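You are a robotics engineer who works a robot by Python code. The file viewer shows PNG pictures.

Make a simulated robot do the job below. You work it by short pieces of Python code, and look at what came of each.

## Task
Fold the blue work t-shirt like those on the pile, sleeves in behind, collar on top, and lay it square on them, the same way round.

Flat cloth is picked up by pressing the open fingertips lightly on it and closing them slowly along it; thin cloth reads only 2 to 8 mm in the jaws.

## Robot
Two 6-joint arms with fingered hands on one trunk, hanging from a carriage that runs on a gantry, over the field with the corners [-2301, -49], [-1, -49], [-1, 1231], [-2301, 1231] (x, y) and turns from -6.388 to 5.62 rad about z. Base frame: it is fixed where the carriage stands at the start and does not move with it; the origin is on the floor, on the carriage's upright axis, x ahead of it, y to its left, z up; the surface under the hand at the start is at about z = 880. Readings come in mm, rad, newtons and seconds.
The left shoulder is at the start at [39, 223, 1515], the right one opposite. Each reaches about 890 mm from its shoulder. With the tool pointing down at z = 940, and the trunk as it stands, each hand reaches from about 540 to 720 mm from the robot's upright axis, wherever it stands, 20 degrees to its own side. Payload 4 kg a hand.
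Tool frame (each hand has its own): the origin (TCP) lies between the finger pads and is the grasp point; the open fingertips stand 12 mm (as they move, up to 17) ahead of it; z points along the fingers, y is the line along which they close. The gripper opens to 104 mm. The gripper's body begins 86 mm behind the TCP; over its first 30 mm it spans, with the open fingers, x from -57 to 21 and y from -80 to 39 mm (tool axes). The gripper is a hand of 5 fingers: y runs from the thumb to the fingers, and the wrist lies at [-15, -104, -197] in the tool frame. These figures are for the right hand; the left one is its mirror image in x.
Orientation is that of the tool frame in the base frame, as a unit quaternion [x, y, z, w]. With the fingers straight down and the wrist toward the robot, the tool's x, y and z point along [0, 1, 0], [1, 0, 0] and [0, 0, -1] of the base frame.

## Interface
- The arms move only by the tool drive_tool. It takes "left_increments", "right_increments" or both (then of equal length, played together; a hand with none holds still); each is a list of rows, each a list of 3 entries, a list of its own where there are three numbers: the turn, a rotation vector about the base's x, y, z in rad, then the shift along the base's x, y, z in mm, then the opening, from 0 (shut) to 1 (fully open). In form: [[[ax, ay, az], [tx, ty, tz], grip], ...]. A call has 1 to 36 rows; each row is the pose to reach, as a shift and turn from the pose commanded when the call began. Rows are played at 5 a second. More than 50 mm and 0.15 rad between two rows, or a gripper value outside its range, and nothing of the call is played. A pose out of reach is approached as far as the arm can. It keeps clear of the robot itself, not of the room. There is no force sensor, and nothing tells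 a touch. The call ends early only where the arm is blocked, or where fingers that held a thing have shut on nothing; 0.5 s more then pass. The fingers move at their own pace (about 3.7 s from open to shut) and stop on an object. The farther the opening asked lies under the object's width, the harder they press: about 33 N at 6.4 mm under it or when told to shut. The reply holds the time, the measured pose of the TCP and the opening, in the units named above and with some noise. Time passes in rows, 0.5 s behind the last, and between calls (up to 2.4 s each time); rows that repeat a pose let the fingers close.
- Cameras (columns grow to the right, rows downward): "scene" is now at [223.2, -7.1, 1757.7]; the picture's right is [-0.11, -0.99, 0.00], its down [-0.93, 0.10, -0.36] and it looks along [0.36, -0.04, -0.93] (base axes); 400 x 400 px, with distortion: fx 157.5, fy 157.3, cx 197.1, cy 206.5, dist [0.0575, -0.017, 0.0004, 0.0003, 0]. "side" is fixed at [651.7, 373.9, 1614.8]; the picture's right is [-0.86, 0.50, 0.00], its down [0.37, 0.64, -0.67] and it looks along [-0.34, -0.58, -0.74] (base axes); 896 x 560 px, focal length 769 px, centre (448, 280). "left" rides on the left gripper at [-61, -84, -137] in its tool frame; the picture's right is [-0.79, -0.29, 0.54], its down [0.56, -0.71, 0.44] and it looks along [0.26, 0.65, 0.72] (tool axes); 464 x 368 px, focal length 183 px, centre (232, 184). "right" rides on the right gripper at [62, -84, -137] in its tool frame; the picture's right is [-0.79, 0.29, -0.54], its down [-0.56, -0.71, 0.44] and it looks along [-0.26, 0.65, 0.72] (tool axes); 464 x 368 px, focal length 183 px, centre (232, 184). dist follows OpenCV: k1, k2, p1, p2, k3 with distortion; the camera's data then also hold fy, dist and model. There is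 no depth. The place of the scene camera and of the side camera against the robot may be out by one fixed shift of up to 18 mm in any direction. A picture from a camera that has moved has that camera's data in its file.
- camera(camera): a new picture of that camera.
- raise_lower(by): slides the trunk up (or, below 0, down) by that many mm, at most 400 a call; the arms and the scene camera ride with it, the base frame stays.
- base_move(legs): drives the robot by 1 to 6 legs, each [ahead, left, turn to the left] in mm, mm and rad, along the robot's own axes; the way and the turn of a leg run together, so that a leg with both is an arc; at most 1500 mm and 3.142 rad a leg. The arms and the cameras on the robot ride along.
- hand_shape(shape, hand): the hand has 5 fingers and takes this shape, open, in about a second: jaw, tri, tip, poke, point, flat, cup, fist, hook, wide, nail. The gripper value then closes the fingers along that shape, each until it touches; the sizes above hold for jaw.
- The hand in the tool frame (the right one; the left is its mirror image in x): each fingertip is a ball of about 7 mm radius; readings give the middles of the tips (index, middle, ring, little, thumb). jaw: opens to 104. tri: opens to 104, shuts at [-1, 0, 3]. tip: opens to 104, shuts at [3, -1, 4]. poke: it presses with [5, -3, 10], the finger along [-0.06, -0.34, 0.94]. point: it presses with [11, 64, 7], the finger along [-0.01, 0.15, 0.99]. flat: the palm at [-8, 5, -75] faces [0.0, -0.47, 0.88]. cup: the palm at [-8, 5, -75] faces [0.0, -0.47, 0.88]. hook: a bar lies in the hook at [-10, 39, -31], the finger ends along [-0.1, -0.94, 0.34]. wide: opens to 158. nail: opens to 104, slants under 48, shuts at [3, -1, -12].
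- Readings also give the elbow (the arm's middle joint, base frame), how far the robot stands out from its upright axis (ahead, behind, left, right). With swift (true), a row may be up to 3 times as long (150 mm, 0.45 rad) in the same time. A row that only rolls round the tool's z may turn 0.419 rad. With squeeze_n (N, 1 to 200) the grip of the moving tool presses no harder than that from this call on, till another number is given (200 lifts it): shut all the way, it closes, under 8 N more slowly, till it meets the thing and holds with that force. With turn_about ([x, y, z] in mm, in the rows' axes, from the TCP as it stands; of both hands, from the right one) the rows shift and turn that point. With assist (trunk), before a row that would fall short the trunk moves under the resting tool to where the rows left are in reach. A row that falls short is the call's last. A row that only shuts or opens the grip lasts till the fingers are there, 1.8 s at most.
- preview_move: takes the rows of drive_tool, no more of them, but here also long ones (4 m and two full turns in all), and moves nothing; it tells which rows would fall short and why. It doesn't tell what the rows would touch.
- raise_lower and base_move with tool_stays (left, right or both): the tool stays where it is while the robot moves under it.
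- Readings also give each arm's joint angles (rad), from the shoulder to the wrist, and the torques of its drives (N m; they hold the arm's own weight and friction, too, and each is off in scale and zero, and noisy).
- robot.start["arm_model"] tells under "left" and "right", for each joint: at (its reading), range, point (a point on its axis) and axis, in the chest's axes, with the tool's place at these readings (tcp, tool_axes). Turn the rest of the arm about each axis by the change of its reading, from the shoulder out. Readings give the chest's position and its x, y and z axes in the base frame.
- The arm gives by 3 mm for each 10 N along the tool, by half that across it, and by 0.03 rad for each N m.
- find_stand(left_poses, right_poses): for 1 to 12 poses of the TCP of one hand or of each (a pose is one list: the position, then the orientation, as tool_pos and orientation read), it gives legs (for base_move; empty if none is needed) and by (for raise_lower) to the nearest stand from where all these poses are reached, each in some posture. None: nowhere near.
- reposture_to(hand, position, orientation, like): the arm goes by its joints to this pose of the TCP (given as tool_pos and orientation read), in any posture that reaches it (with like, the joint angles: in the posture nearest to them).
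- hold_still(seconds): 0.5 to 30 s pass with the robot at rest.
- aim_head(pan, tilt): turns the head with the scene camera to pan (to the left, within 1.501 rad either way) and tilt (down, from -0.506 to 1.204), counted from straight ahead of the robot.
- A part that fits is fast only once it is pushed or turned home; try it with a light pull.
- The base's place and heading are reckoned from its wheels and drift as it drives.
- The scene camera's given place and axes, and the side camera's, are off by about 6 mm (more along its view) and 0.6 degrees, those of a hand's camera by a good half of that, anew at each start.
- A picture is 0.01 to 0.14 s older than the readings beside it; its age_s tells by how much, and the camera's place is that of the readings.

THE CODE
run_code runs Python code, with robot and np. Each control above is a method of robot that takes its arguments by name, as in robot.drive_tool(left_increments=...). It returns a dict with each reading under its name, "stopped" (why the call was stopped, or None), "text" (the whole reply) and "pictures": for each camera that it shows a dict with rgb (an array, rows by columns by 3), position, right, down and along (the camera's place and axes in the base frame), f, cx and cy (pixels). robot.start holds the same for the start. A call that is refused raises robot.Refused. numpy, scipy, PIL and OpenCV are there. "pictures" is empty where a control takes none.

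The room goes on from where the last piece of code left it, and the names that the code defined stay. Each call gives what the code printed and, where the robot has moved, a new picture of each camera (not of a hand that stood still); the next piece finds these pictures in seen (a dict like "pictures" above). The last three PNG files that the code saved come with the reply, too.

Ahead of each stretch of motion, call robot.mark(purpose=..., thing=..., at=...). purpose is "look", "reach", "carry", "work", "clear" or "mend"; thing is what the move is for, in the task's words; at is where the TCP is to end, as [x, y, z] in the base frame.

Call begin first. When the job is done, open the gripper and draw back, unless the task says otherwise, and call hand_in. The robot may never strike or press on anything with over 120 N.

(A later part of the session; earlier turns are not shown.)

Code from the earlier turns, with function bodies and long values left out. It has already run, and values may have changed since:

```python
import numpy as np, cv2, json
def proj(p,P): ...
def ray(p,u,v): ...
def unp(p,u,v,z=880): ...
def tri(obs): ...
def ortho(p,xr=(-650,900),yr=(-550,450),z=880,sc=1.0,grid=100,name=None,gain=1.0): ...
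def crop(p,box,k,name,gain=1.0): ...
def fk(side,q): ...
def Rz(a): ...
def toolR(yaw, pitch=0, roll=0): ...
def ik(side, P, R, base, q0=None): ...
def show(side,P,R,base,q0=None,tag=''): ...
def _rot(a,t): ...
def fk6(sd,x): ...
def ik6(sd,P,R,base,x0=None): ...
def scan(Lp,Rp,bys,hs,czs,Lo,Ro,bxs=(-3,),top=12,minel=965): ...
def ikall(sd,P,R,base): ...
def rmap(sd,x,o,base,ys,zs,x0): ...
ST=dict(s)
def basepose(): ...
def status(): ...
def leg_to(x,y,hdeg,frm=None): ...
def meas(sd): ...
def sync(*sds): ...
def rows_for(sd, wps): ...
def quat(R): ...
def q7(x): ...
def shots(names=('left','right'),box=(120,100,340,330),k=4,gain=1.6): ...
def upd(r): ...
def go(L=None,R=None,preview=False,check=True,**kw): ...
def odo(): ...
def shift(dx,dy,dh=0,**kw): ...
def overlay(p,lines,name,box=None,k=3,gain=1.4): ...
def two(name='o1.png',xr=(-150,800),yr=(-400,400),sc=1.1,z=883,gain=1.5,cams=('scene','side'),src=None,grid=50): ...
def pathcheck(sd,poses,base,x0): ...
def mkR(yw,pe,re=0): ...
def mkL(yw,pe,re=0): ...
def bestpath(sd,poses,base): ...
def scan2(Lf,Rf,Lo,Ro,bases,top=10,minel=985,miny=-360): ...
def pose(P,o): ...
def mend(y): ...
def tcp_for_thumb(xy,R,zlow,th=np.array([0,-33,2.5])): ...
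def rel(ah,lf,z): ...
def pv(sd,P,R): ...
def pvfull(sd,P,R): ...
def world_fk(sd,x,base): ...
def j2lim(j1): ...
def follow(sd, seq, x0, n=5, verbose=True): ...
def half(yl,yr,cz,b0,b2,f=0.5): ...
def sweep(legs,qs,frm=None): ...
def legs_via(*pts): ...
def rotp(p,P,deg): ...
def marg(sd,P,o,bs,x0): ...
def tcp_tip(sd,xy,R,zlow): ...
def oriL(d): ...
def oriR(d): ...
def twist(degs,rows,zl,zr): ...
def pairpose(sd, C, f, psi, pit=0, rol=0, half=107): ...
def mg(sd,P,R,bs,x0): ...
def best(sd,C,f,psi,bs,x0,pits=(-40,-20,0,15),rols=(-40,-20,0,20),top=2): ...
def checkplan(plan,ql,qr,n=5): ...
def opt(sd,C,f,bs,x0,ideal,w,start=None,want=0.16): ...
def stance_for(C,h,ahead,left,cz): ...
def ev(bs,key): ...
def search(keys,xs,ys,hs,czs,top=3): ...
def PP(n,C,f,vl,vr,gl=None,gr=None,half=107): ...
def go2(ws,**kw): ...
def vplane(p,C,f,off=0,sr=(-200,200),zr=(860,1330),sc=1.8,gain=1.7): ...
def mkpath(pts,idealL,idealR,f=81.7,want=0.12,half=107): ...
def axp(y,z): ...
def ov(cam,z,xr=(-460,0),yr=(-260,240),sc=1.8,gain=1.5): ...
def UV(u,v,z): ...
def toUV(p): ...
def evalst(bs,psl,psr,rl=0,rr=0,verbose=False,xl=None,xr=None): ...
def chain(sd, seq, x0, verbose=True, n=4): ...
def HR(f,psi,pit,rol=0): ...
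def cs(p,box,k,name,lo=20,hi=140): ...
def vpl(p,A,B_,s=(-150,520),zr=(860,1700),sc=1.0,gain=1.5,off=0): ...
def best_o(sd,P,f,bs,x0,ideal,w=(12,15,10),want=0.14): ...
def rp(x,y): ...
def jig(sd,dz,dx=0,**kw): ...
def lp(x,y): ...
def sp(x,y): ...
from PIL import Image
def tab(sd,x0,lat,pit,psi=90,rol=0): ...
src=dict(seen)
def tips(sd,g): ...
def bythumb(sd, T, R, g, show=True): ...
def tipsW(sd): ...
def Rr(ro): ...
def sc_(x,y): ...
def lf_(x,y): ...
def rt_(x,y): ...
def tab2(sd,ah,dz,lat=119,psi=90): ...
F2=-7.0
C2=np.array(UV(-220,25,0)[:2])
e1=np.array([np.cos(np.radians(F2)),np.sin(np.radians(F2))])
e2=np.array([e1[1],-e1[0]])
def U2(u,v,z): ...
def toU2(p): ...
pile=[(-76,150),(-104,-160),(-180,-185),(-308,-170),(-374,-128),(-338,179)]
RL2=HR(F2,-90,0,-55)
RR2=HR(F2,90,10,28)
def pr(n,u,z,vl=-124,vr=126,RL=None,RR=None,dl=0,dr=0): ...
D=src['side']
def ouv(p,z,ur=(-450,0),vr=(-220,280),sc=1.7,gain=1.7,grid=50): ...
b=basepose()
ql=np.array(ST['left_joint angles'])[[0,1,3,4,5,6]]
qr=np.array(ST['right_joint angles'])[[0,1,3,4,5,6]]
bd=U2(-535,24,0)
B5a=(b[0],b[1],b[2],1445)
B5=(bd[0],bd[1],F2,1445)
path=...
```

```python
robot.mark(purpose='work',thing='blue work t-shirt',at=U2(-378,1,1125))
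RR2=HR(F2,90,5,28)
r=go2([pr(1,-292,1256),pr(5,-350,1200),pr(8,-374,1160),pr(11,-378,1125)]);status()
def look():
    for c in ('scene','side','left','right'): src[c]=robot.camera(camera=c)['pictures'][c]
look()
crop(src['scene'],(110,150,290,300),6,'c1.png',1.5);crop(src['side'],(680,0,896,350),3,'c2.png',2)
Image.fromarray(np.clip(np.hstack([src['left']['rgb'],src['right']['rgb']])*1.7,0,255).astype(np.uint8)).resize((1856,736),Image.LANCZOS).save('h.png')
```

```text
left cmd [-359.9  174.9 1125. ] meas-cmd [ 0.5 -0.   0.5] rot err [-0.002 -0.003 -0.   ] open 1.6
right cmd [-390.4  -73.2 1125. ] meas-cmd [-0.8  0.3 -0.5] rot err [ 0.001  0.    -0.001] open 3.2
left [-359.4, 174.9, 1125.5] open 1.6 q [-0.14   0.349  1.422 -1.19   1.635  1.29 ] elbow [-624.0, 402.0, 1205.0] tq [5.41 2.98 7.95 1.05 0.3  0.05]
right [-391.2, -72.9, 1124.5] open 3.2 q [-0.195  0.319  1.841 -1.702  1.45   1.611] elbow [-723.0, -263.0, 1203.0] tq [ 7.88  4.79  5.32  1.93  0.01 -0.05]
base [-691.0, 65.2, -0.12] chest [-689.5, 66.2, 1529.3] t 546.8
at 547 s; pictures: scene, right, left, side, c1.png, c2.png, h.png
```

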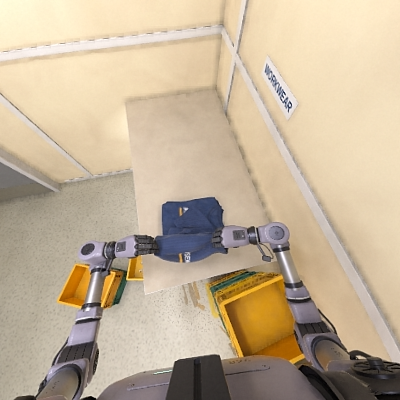

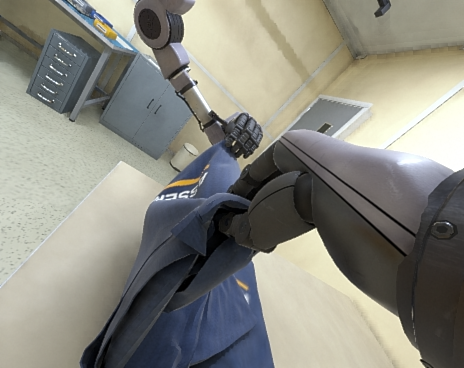

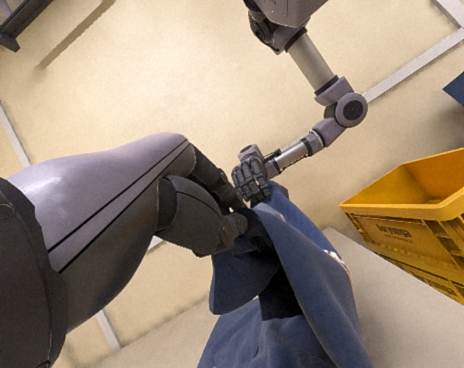

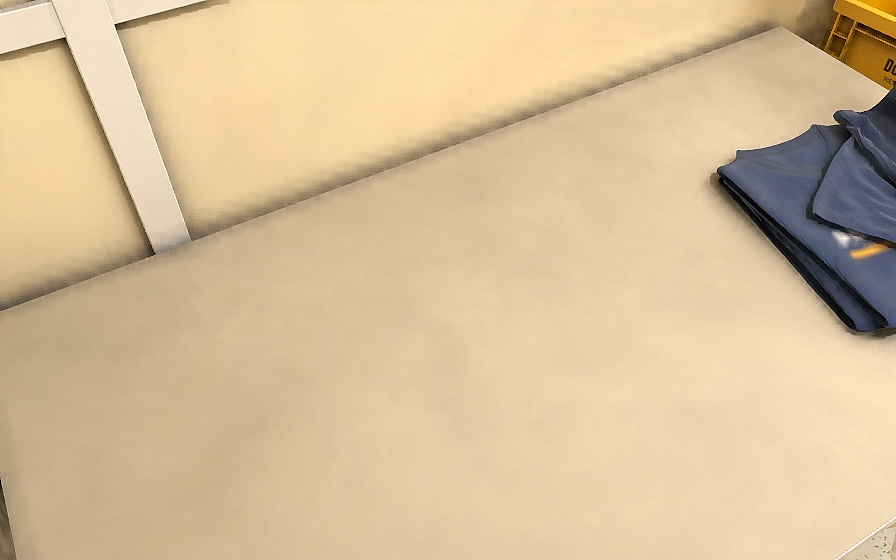

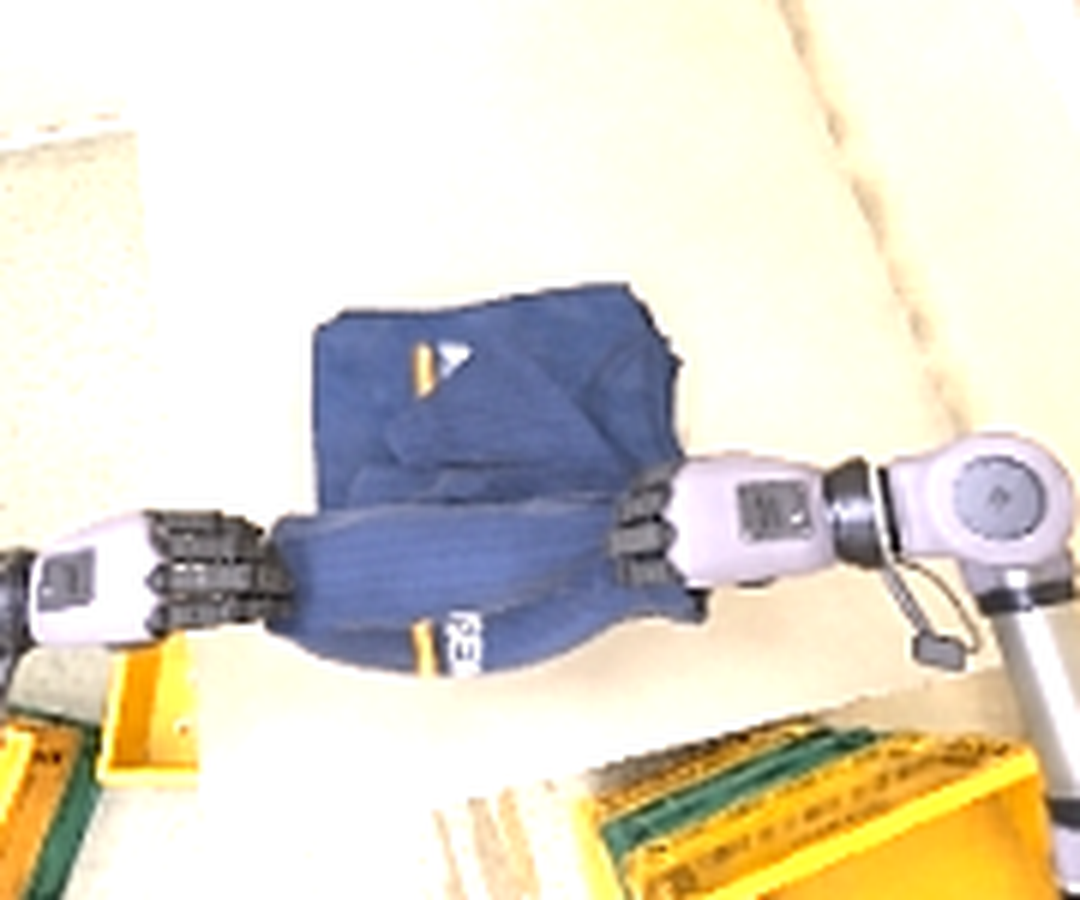

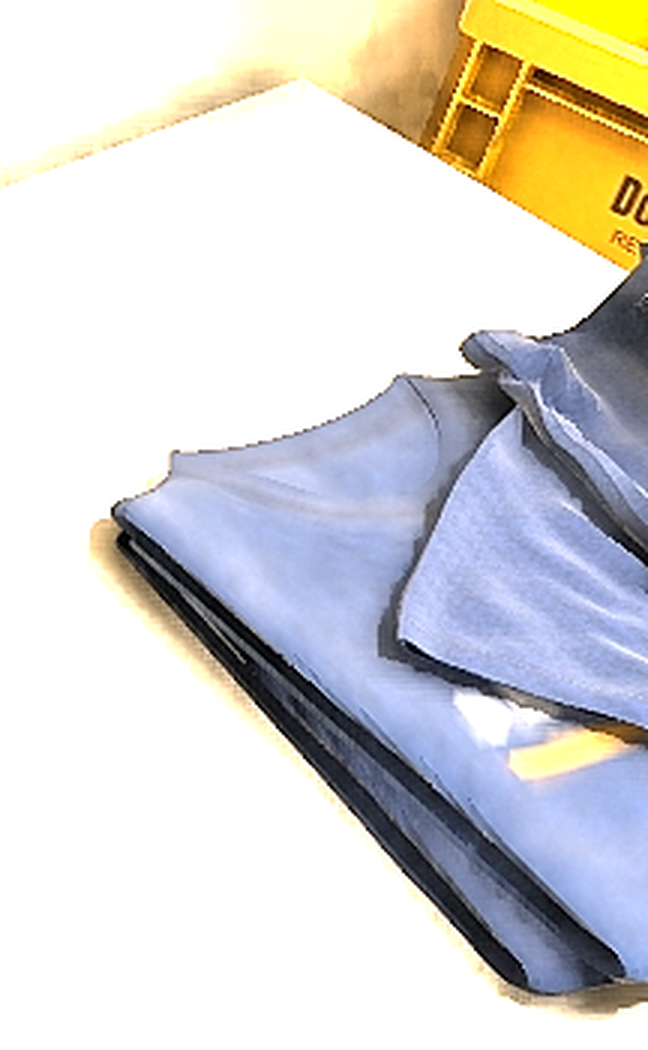

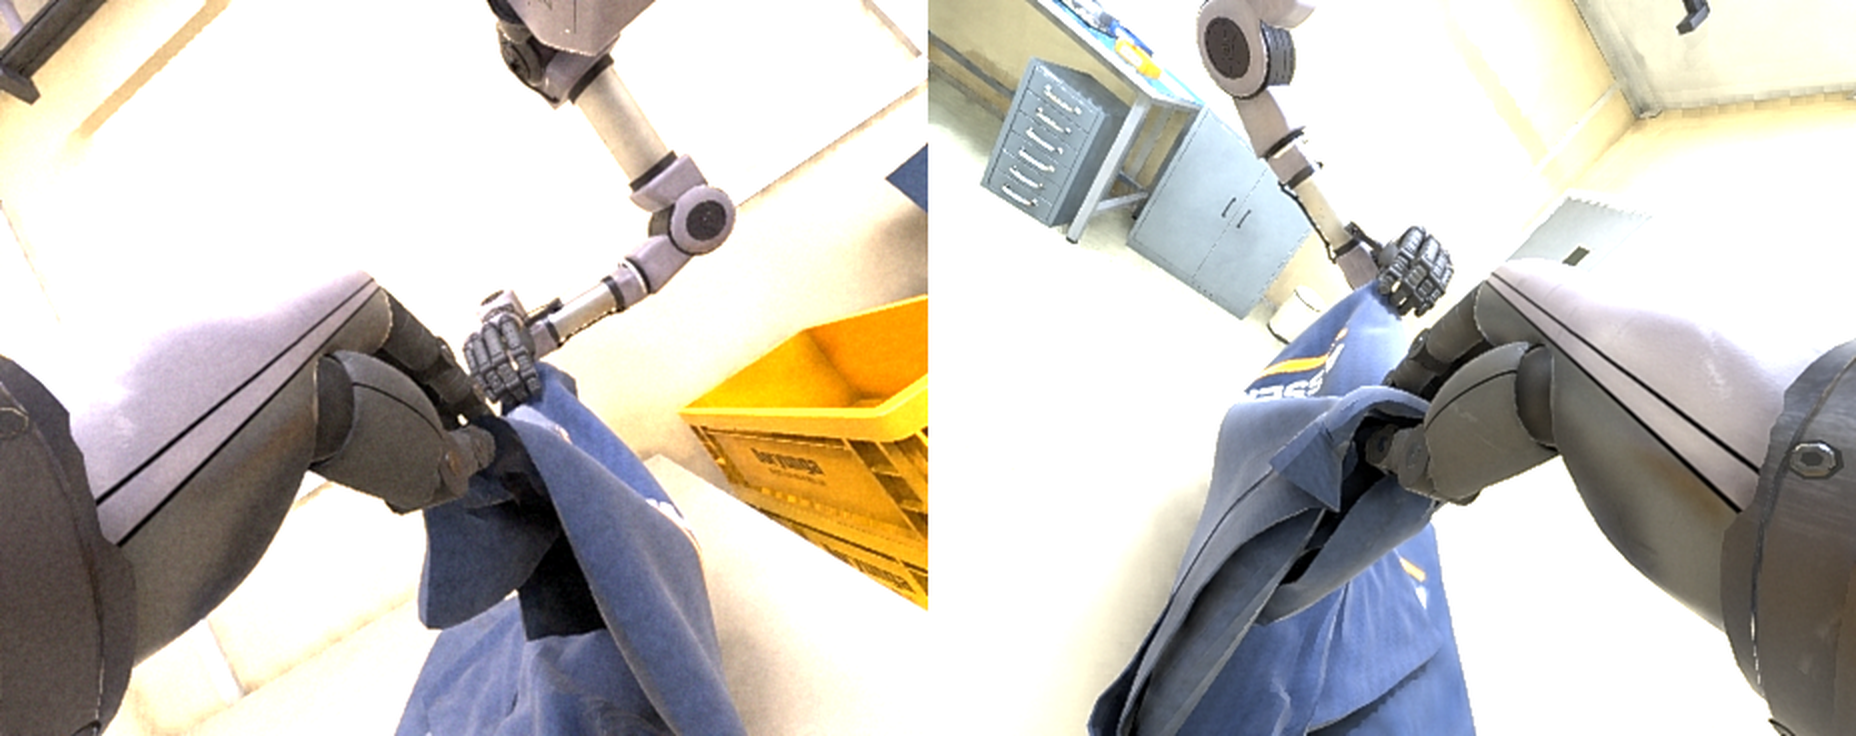

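```python
Image.fromarray(np.hstack([ouv(src[c],925,ur=(-450,-50),sc=1.25) for c in ('scene','side','right')])).save('o1.png')
```

```text
at 547 s; pictures: o1.png
```

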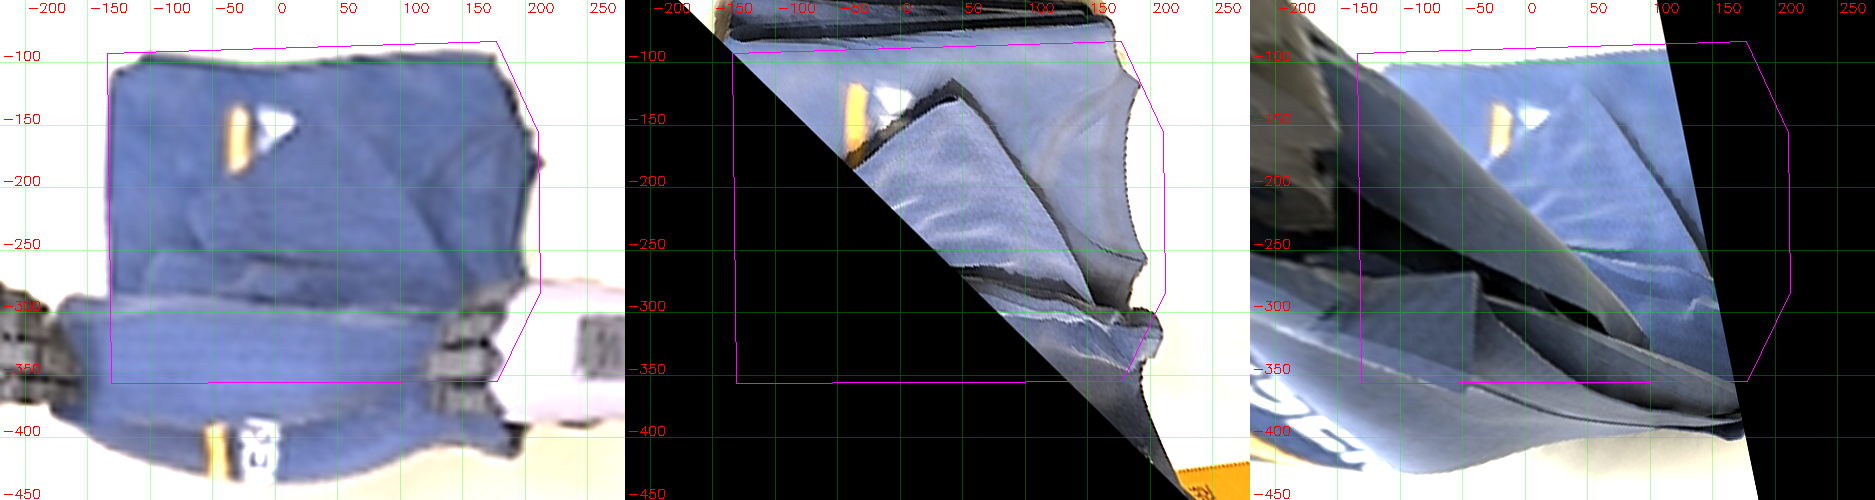

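```python
robot.mark(purpose='work',thing='blue work t-shirt',at=U2(-258,1,1028))
r=go2([pr(2,-372,1106),pr(6,-330,1072,RL=HR(F2,-90,0,-52),RR=HR(F2,90,0,28)),pr(11,-258,1028,RL=HR(F2,-90,0,-48),RR=HR(F2,90,0,28))]);status()
def show():
    look()
    crop(src['scene'],(110,150,290,300),6,'c1.png',1.5);crop(src['side'],(680,0,896,350),3,'c2.png',2)
    Image.fromarray(np.clip(np.hstack([src['left']['rgb'],src['right']['rgb']])*1.7,0,255).astype(np.uint8)).resize((1856,736),Image.LANCZOS).save('h.png')
show()
```

```text
left cmd [-240.8  160.3 1028. ] meas-cmd [ 0.7 -0.9  1. ] rot err [-0.004  0.003 -0.004] open 1.6
right cmd [-271.3  -87.8 1028. ] meas-cmd [-0.7  0.5  0.5] rot err [ 0.003 -0.003 -0.   ] open 3.2
left [-240.1, 159.4, 1029.0] open 1.6 q [ 0.347  0.237  0.616 -1.504  1.723  0.969] elbow [-472.0, 346.0, 1225.0] tq [12.33  2.77  7.1   1.12  0.57  0.1 ]
right [-272.0, -87.3, 1028.5] open 3.2 q [ 0.213  0.176  1.098 -1.833  1.536  1.306] elbow [-583.0, -232.0, 1205.0] tq [15.46  3.83  5.39  1.81  0.21 -0.05]
base [-691.0, 65.2, -0.12] chest [-689.7, 66.2, 1529.3] t 550.1
at 551 s; pictures: scene, right, left, side, c1.png, c2.png, h.png
```

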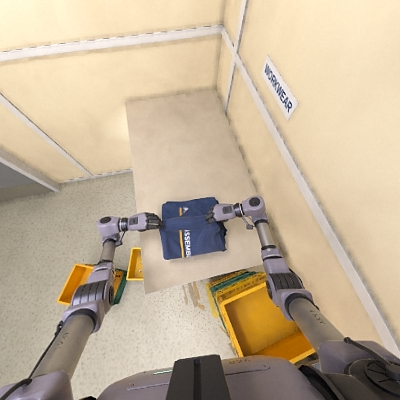

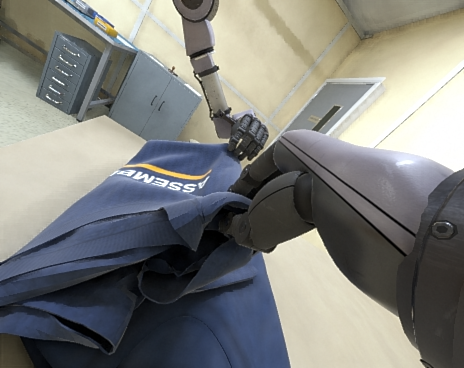

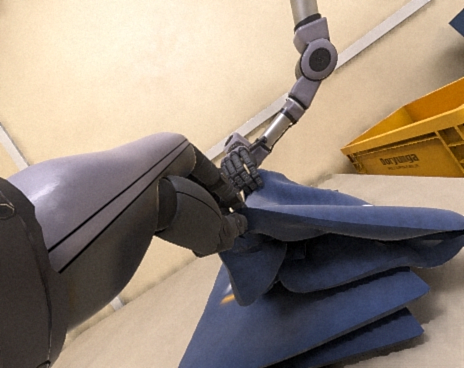

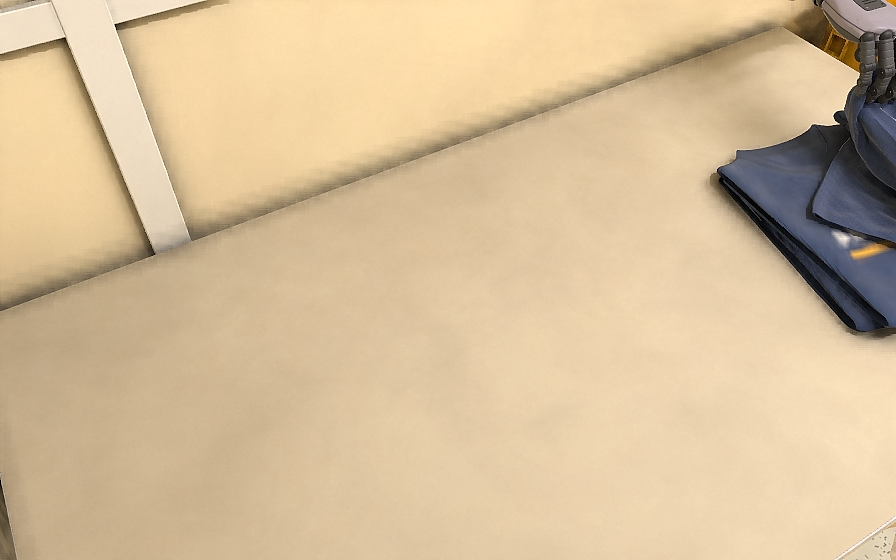

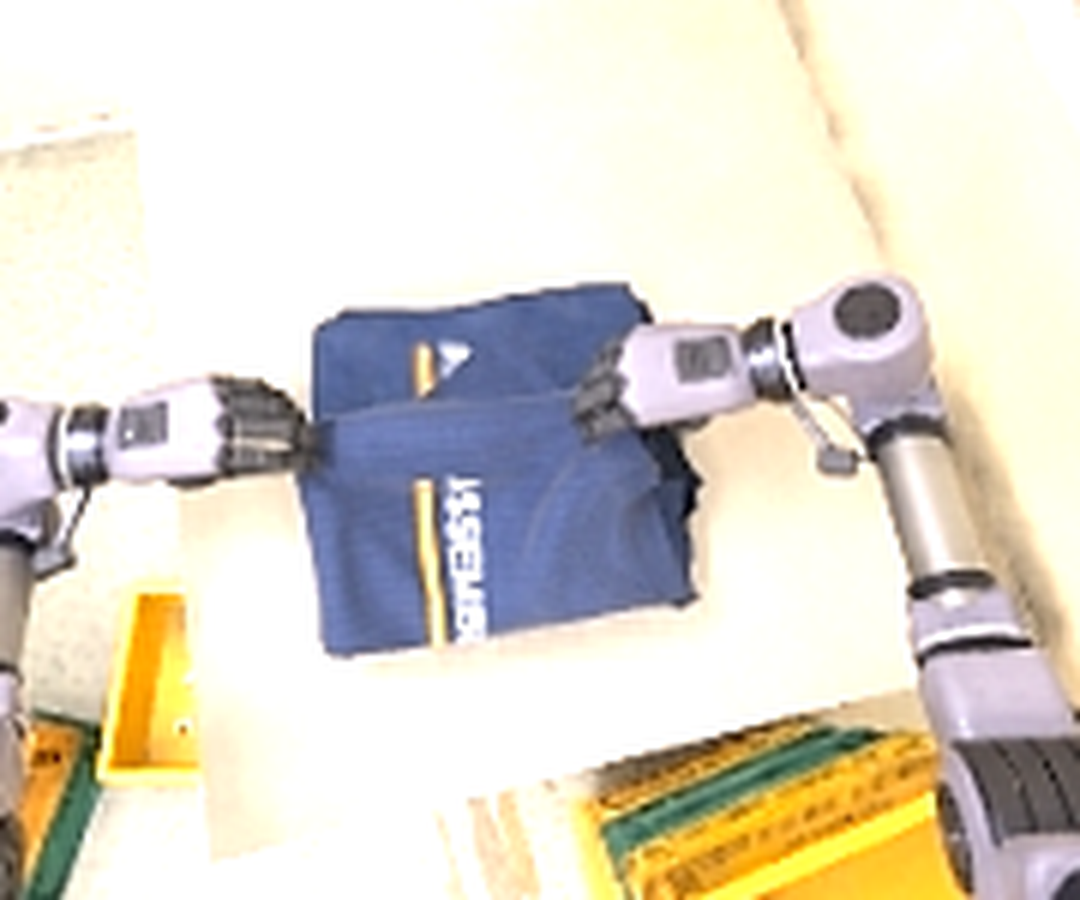

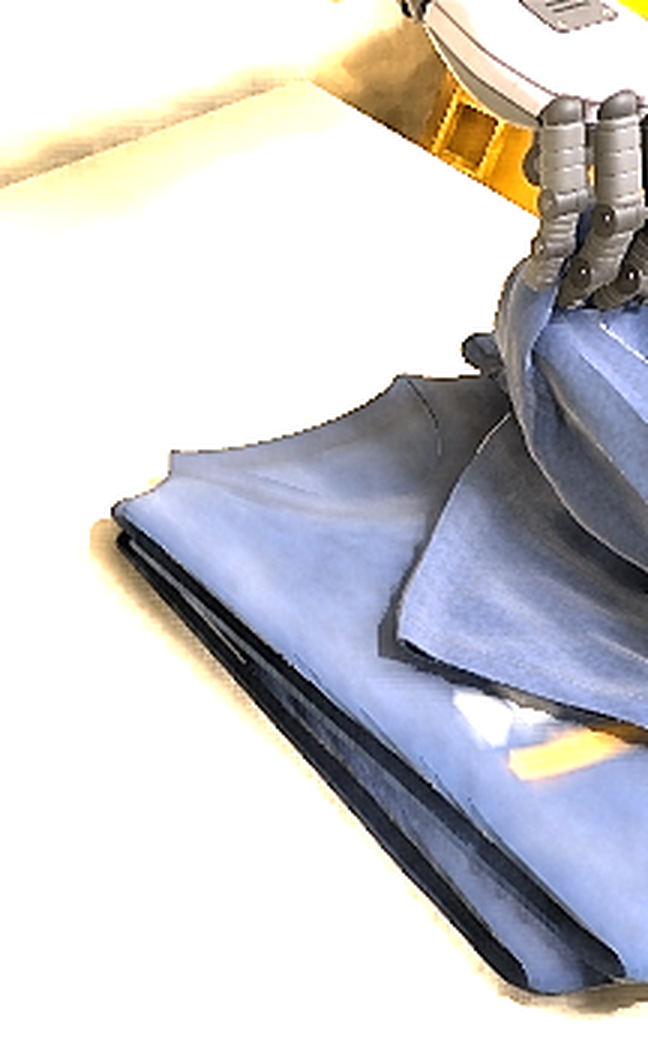

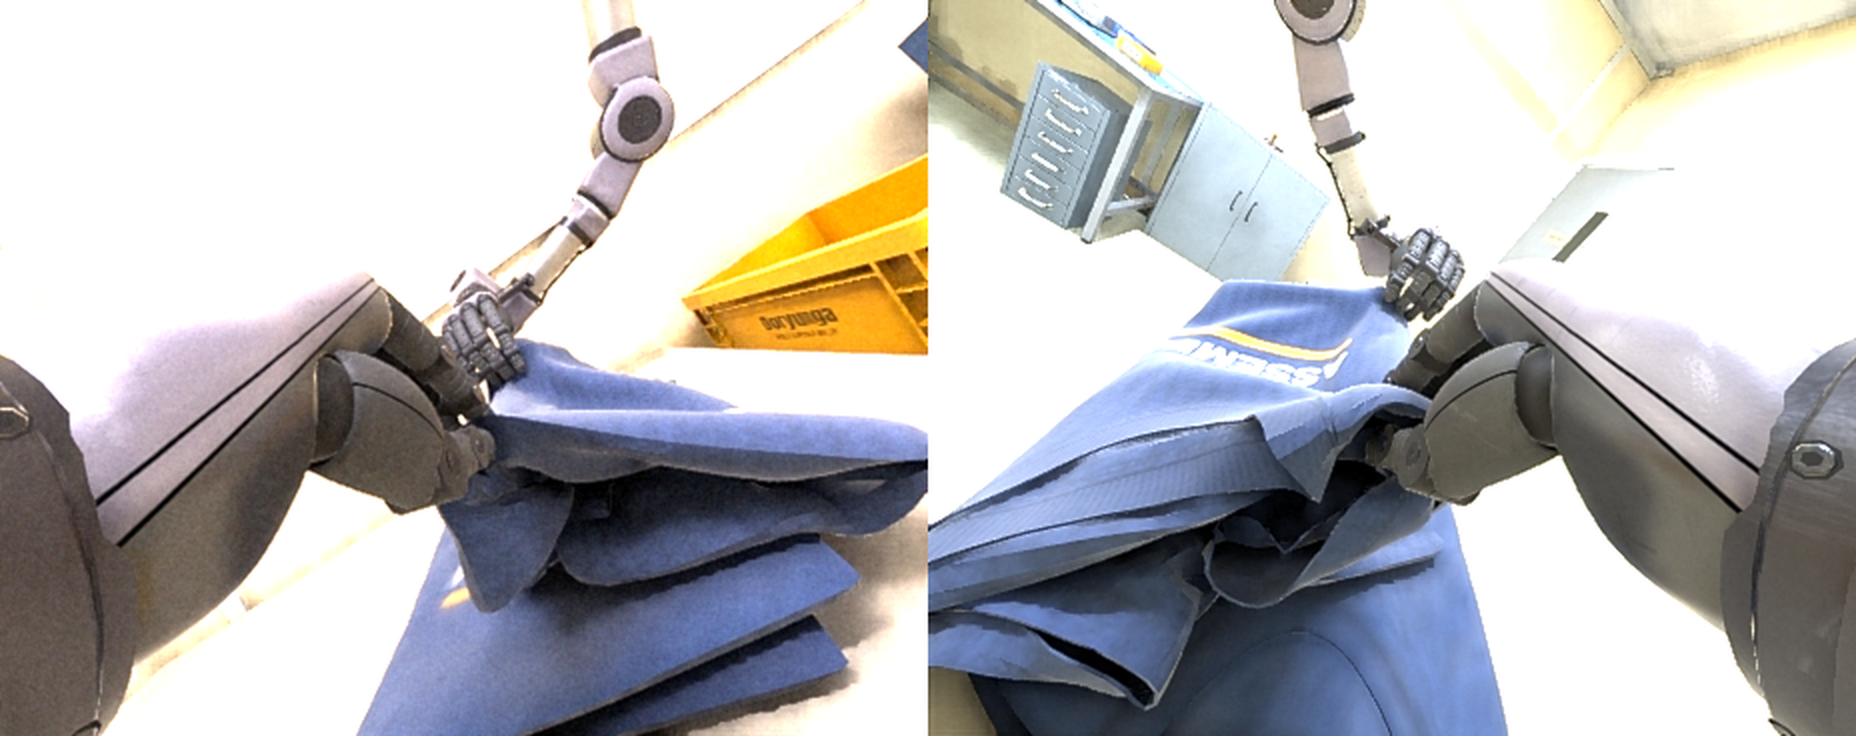

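```python
def onv(p,u_,v_,v0):
    a=np.array(p['position']);q=np.array(unp(p,u_,v_,a[2]-100)) if True else None
    d=q-a
    va=(a[:2]-C2)@e2+25;vd=d[:2]@e2
    return toU2(a+d*(v0-va)/vd)
def vuz(p,v0,ur=(-480,0),zr=(860,1100),sc=2.0,gain=1.8):
    us=np.arange(ur[0],ur[1],1/sc);zs=np.arange(zr[1],zr[0],-1/sc);Z,U=np.meshgrid(zs,us,indexing='ij')
    P=np.stack([C2[0]+(U+220)*e1[0]+(v0-25)*e2[0],C2[1]+(U+220)*e1[1]+(v0-25)*e2[1],Z],-1)
    uv=np.nan_to_num(proj(p,P),nan=-10).astype(np.float32)
    im=np.clip(cv2.remap(p['rgb'],uv[...,0]-.5,uv[...,1]-.5,cv2.INTER_CUBIC).astype(float)*gain,0,255).astype(np.uint8).copy();o=im.copy()
    for z in range(int(np.ceil(zr[0]/20))*20,zr[1],20): cv2.line(o,(0,int((zr[1]-z)*sc)),(im.shape[1],int((zr[1]-z)*sc)),(0,255,0),1)
    for u in range(int(np.ceil(ur[0]/50))*50,ur[1],50): cv2.line(o,(int((u-ur[0])*sc),0),(int((u-ur[0])*sc),im.shape[0]),(0,255,0),1)
    im=cv2.addWeighted(o,.25,im,.75,0)
    for z in range(int(np.ceil(zr[0]/20))*20,zr[1],20): cv2.putText(im,str(z),(2,int((zr[1]-z)*sc)-2),0,0.45,(255,0,0),1)
    for u in range(int(np.ceil(ur[0]/50))*50,ur[1],50): cv2.putText(im,str(u),(int((u-ur[0])*sc)+2,12),0,0.45,(255,0,0),1)
    return im
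Image.fromarray(np.vstack([vuz(src['left'],-122),vuz(src['right'],165)])).save('o1.png')
Image.fromarray(np.hstack([ouv(src['scene'],950,ur=(-480,-50),sc=1.6)])).save('o2.png')
print(ST['trunk travel left (down, up)'],ST['stands out'],toU2(src['left']['position']),toU2(src['right']['position']))
```

```text
[-702.0, 98.0] [500.0, 90.0, 410.0, 360.0] [-318. -283. 1057.] [-321.  265. 1111.]
at 551 s; pictures: o1.png, o2.png
```

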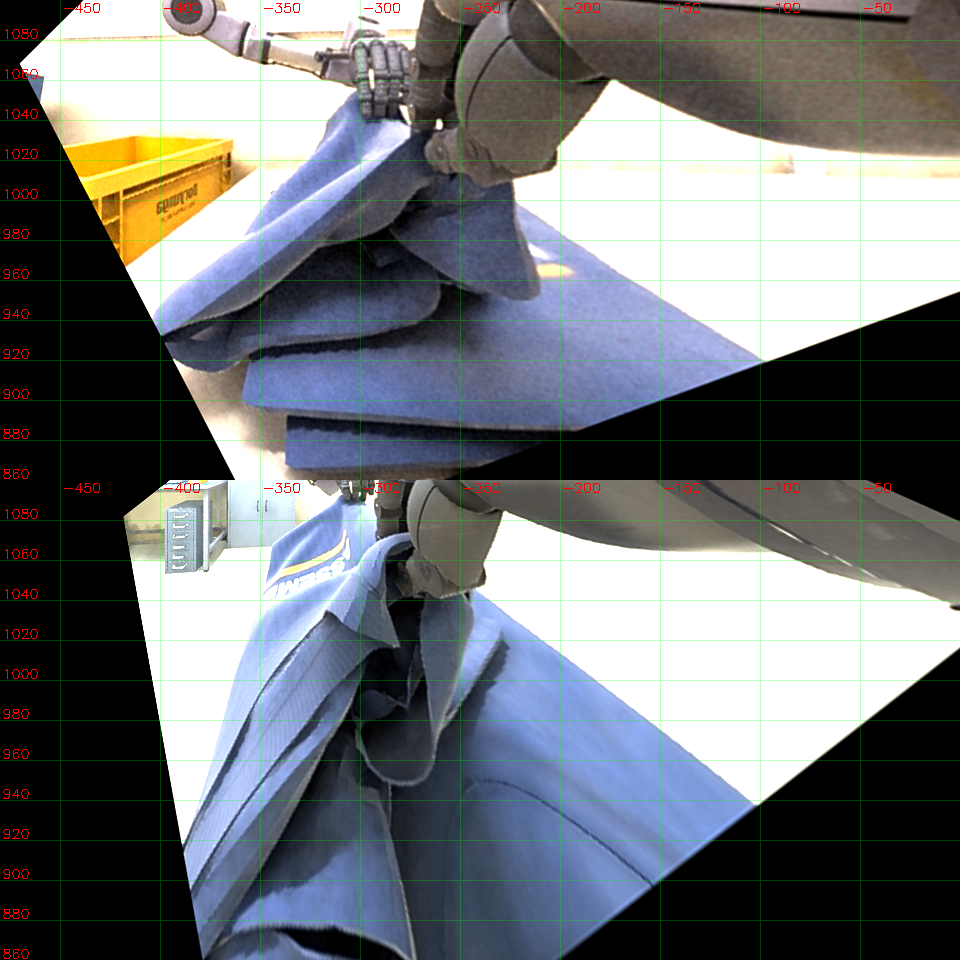

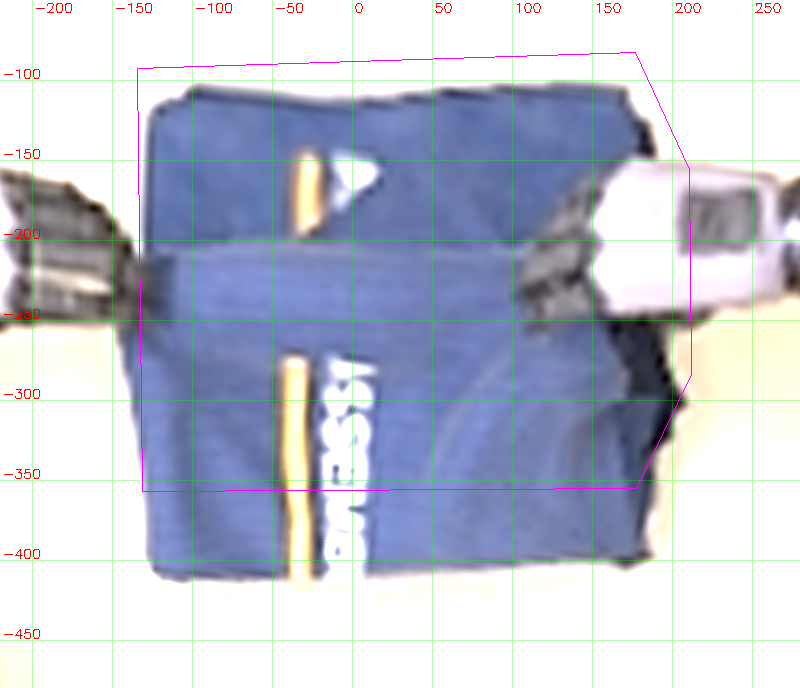

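```python
robot.mark(purpose='work',thing='blue work t-shirt',at=U2(-258,1,1028))
r=upd(robot.raise_lower(by=-82,tool_stays='both'));print(r['stopped'])
r=upd(robot.base_move(legs=[[150,0,0]],tool_stays='both'));print(r['stopped']);sync();status()
b=basepose();print(toU2(b[:2]),toU2(ST['left_tool_pos']),toU2(ST['right_tool_pos']))
ql=np.array(ST['left_joint angles'])[[0,1,3,4,5,6]];qr=np.array(ST['right_joint angles'])[[0,1,3,4,5,6]]
path=[(-258,1028,b,(0,48),(0,28)),(-240,992,b,(-12,50),(-8,28)),(-200,966,b,(-13,48),(-10,28)),(-150,954,b,(-10,45),(-10,28)),(-110,950,b,(-8,42),(-8,28))]
for sd,x0,s,v,k in (('left',ql,1,-124,3),('right',qr,-1,126,4)):
    chain(sd,[(U2(w[0],v,w[1]),HR(F2,-s*90,w[k][0],-s*w[k][1]),w[2]) for w in path],x0)
```

```text
None
None
left [-240.8, 159.9, 1028.7] open 1.6 q [-0.239  0.389  1.538 -1.269  1.564  1.304] elbow [-504.0, 400.0, 1133.0] tq [4.09 4.04 7.88 1.13 0.38 0.  ]
right [-272.4, -87.8, 1027.9] open 3.2 q [-0.241  0.314  1.827 -1.703  1.501  1.613] elbow [-589.0, -278.0, 1124.0] tq [ 5.51  4.99  5.82  1.93 -0.07 -0.08]
base [-542.1, 48.8, -0.12] chest [-540.9, 48.2, 1449.1] t 556.9
[-542.   24.] [-258. -124. 1029.] [-259.  126. 1028.]
l [-241.  160. 1028.] [-541.   48.   -7. 1449.] m 0.44 [-0.24  0.39  1.54 -1.27  1.56  1.3 ] elb [-505.  400. 1133.] miny 318
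l [-223.  158.  992.] [-541.   48.   -7. 1449.] m 0.19 [-0.02  0.3   1.19 -1.4   1.82  1.29] elb [-440.  363. 1120.] miny 309
l [-183.  153.  966.] [-541.   48.   -7. 1449.] m 0.16 [ 0.13  0.27  0.95 -1.51  1.85  1.21] elb [-390.  345. 1124.] miny 302
l [-134.  147.  954.] [-541.   48.   -7. 1449.] m 0.17 [ 0.28  0.25  0.77 -1.58  1.81  1.14] elb [-345.  335. 1136.] miny 296
l [-94. 142. 950.] [-541.   48.   -7. 1449.] m 0.21 [ 0.39  0.24  0.63 -1.65  1.76  1.09] elb [-309.  327. 1152.] miny 289
r [-271.  -88. 1028.] [-541.   48.   -7. 1449.] m 0.51 [-0.24  0.31  1.83 -1.7   1.5   1.61] elb [-588. -278. 1124.] miny -290
r [-253.  -90.  992.] [-541.   48.   -7. 1449.] m 0.37 [-0.11  0.25  1.59 -1.76  1.64  1.58] elb [-544. -260. 1114.] miny -278
r [-214.  -95.  966.] [-541.   48.   -7. 1449.] m 0.33 [ 0.03  0.21  1.36 -1.82  1.67  1.5 ] elb [-495. -253. 1113.] miny -281
r [-164. -101.  954.] [-541.   48.   -7. 1449.] m 0.33 [ 0.19  0.18  1.13 -1.86  1.67  1.43] elb [-442. -250. 1122.] miny -287
r [-124. -106.  950.] [-541.   48.   -7. 1449.] m 0.34 [ 0.3   0.17  0.98 -1.88  1.64  1.36] elb [-406. -250. 1134.] miny -292
at 557 s; pictures: scene, side
```

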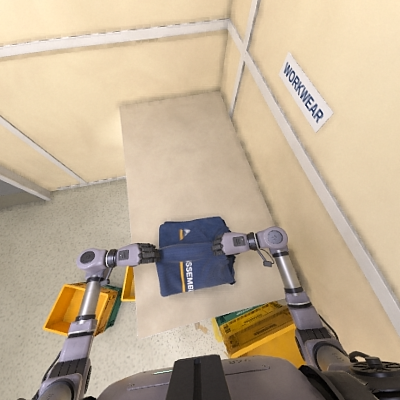

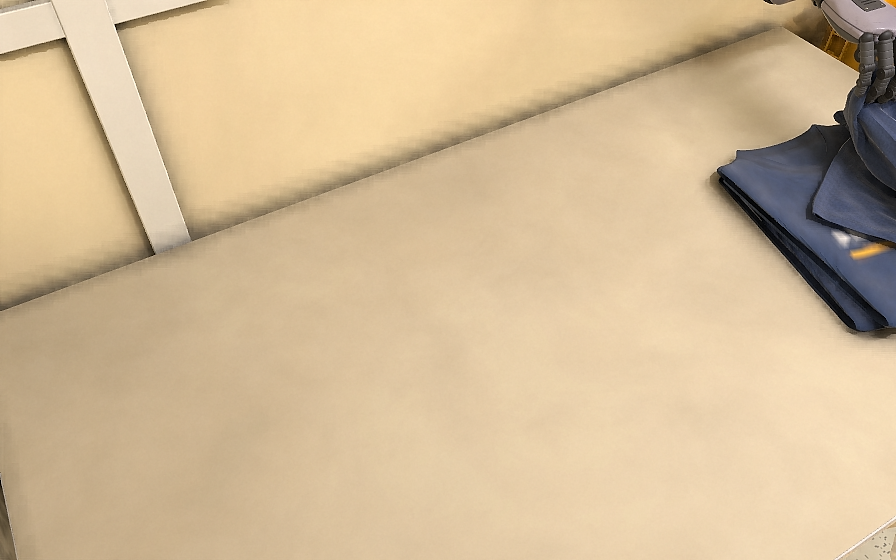

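```python
robot.mark(purpose='work',thing='blue work t-shirt',at=U2(-150,6,956))
def w(n,u,z,l,r_,vl=-124,vr=126,**k): return pr(n,u,z,vl,vr,RL=HR(F2,-90,l[0],-l[1]),RR=HR(F2,90,r_[0],r_[1]),**k)
r=go2([w(4,-243,994,(-12,50),(-8,28),-117,133),w(8,-203,969,(-13,48),(-10,28),-116,134),w(12,-150,956,(-10,45),(-10,28),-118,132)]);status()
def show2(z=950):
    look()
    Image.fromarray(np.hstack([ouv(src['scene'],z,ur=(-430,-20),sc=1.8),ouv(src['side'],z,ur=(-430,-20),sc=1.8)])).save('o2.png')
    Image.fromarray(np.clip(np.hstack([src['left']['rgb'],src['right']['rgb']])*1.7,0,255).astype(np.uint8)).resize((1856,736),Image.LANCZOS).save('h.png')
    crop(src['side'],(660,60,896,350),3,'c2.png',2)
show2()
```

```text
left cmd [-134.4  141.2  956. ] meas-cmd [-0.   0.2  0.3] rot err [0.002 0.001 0.001] open 1.6
right cmd [-164.8 -106.9  956. ] meas-cmd [0.3 0.3 0.5] rot err [ 0.    -0.005 -0.001] open 3.2
left [-134.4, 141.4, 956.3] open 1.6 q [ 0.267  0.241  0.798 -1.585  1.796  1.157] elbow [-348.0, 332.0, 1135.0] tq [10.86  3.09  7.29  1.11  0.45  0.06]
right [-164.5, -106.6, 956.5] open 3.2 q [ 0.187  0.192  1.145 -1.847  1.676  1.426] elbow [-444.0, -254.0, 1123.0] tq [15.24  4.28  5.32  1.83  0.16 -0.01]
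base [-542.0, 48.8, -0.12] chest [-540.8, 48.2, 1449.1] t 559.7
at 560 s; pictures: scene, right, left, side, o2.png, h.png, c2.png
```

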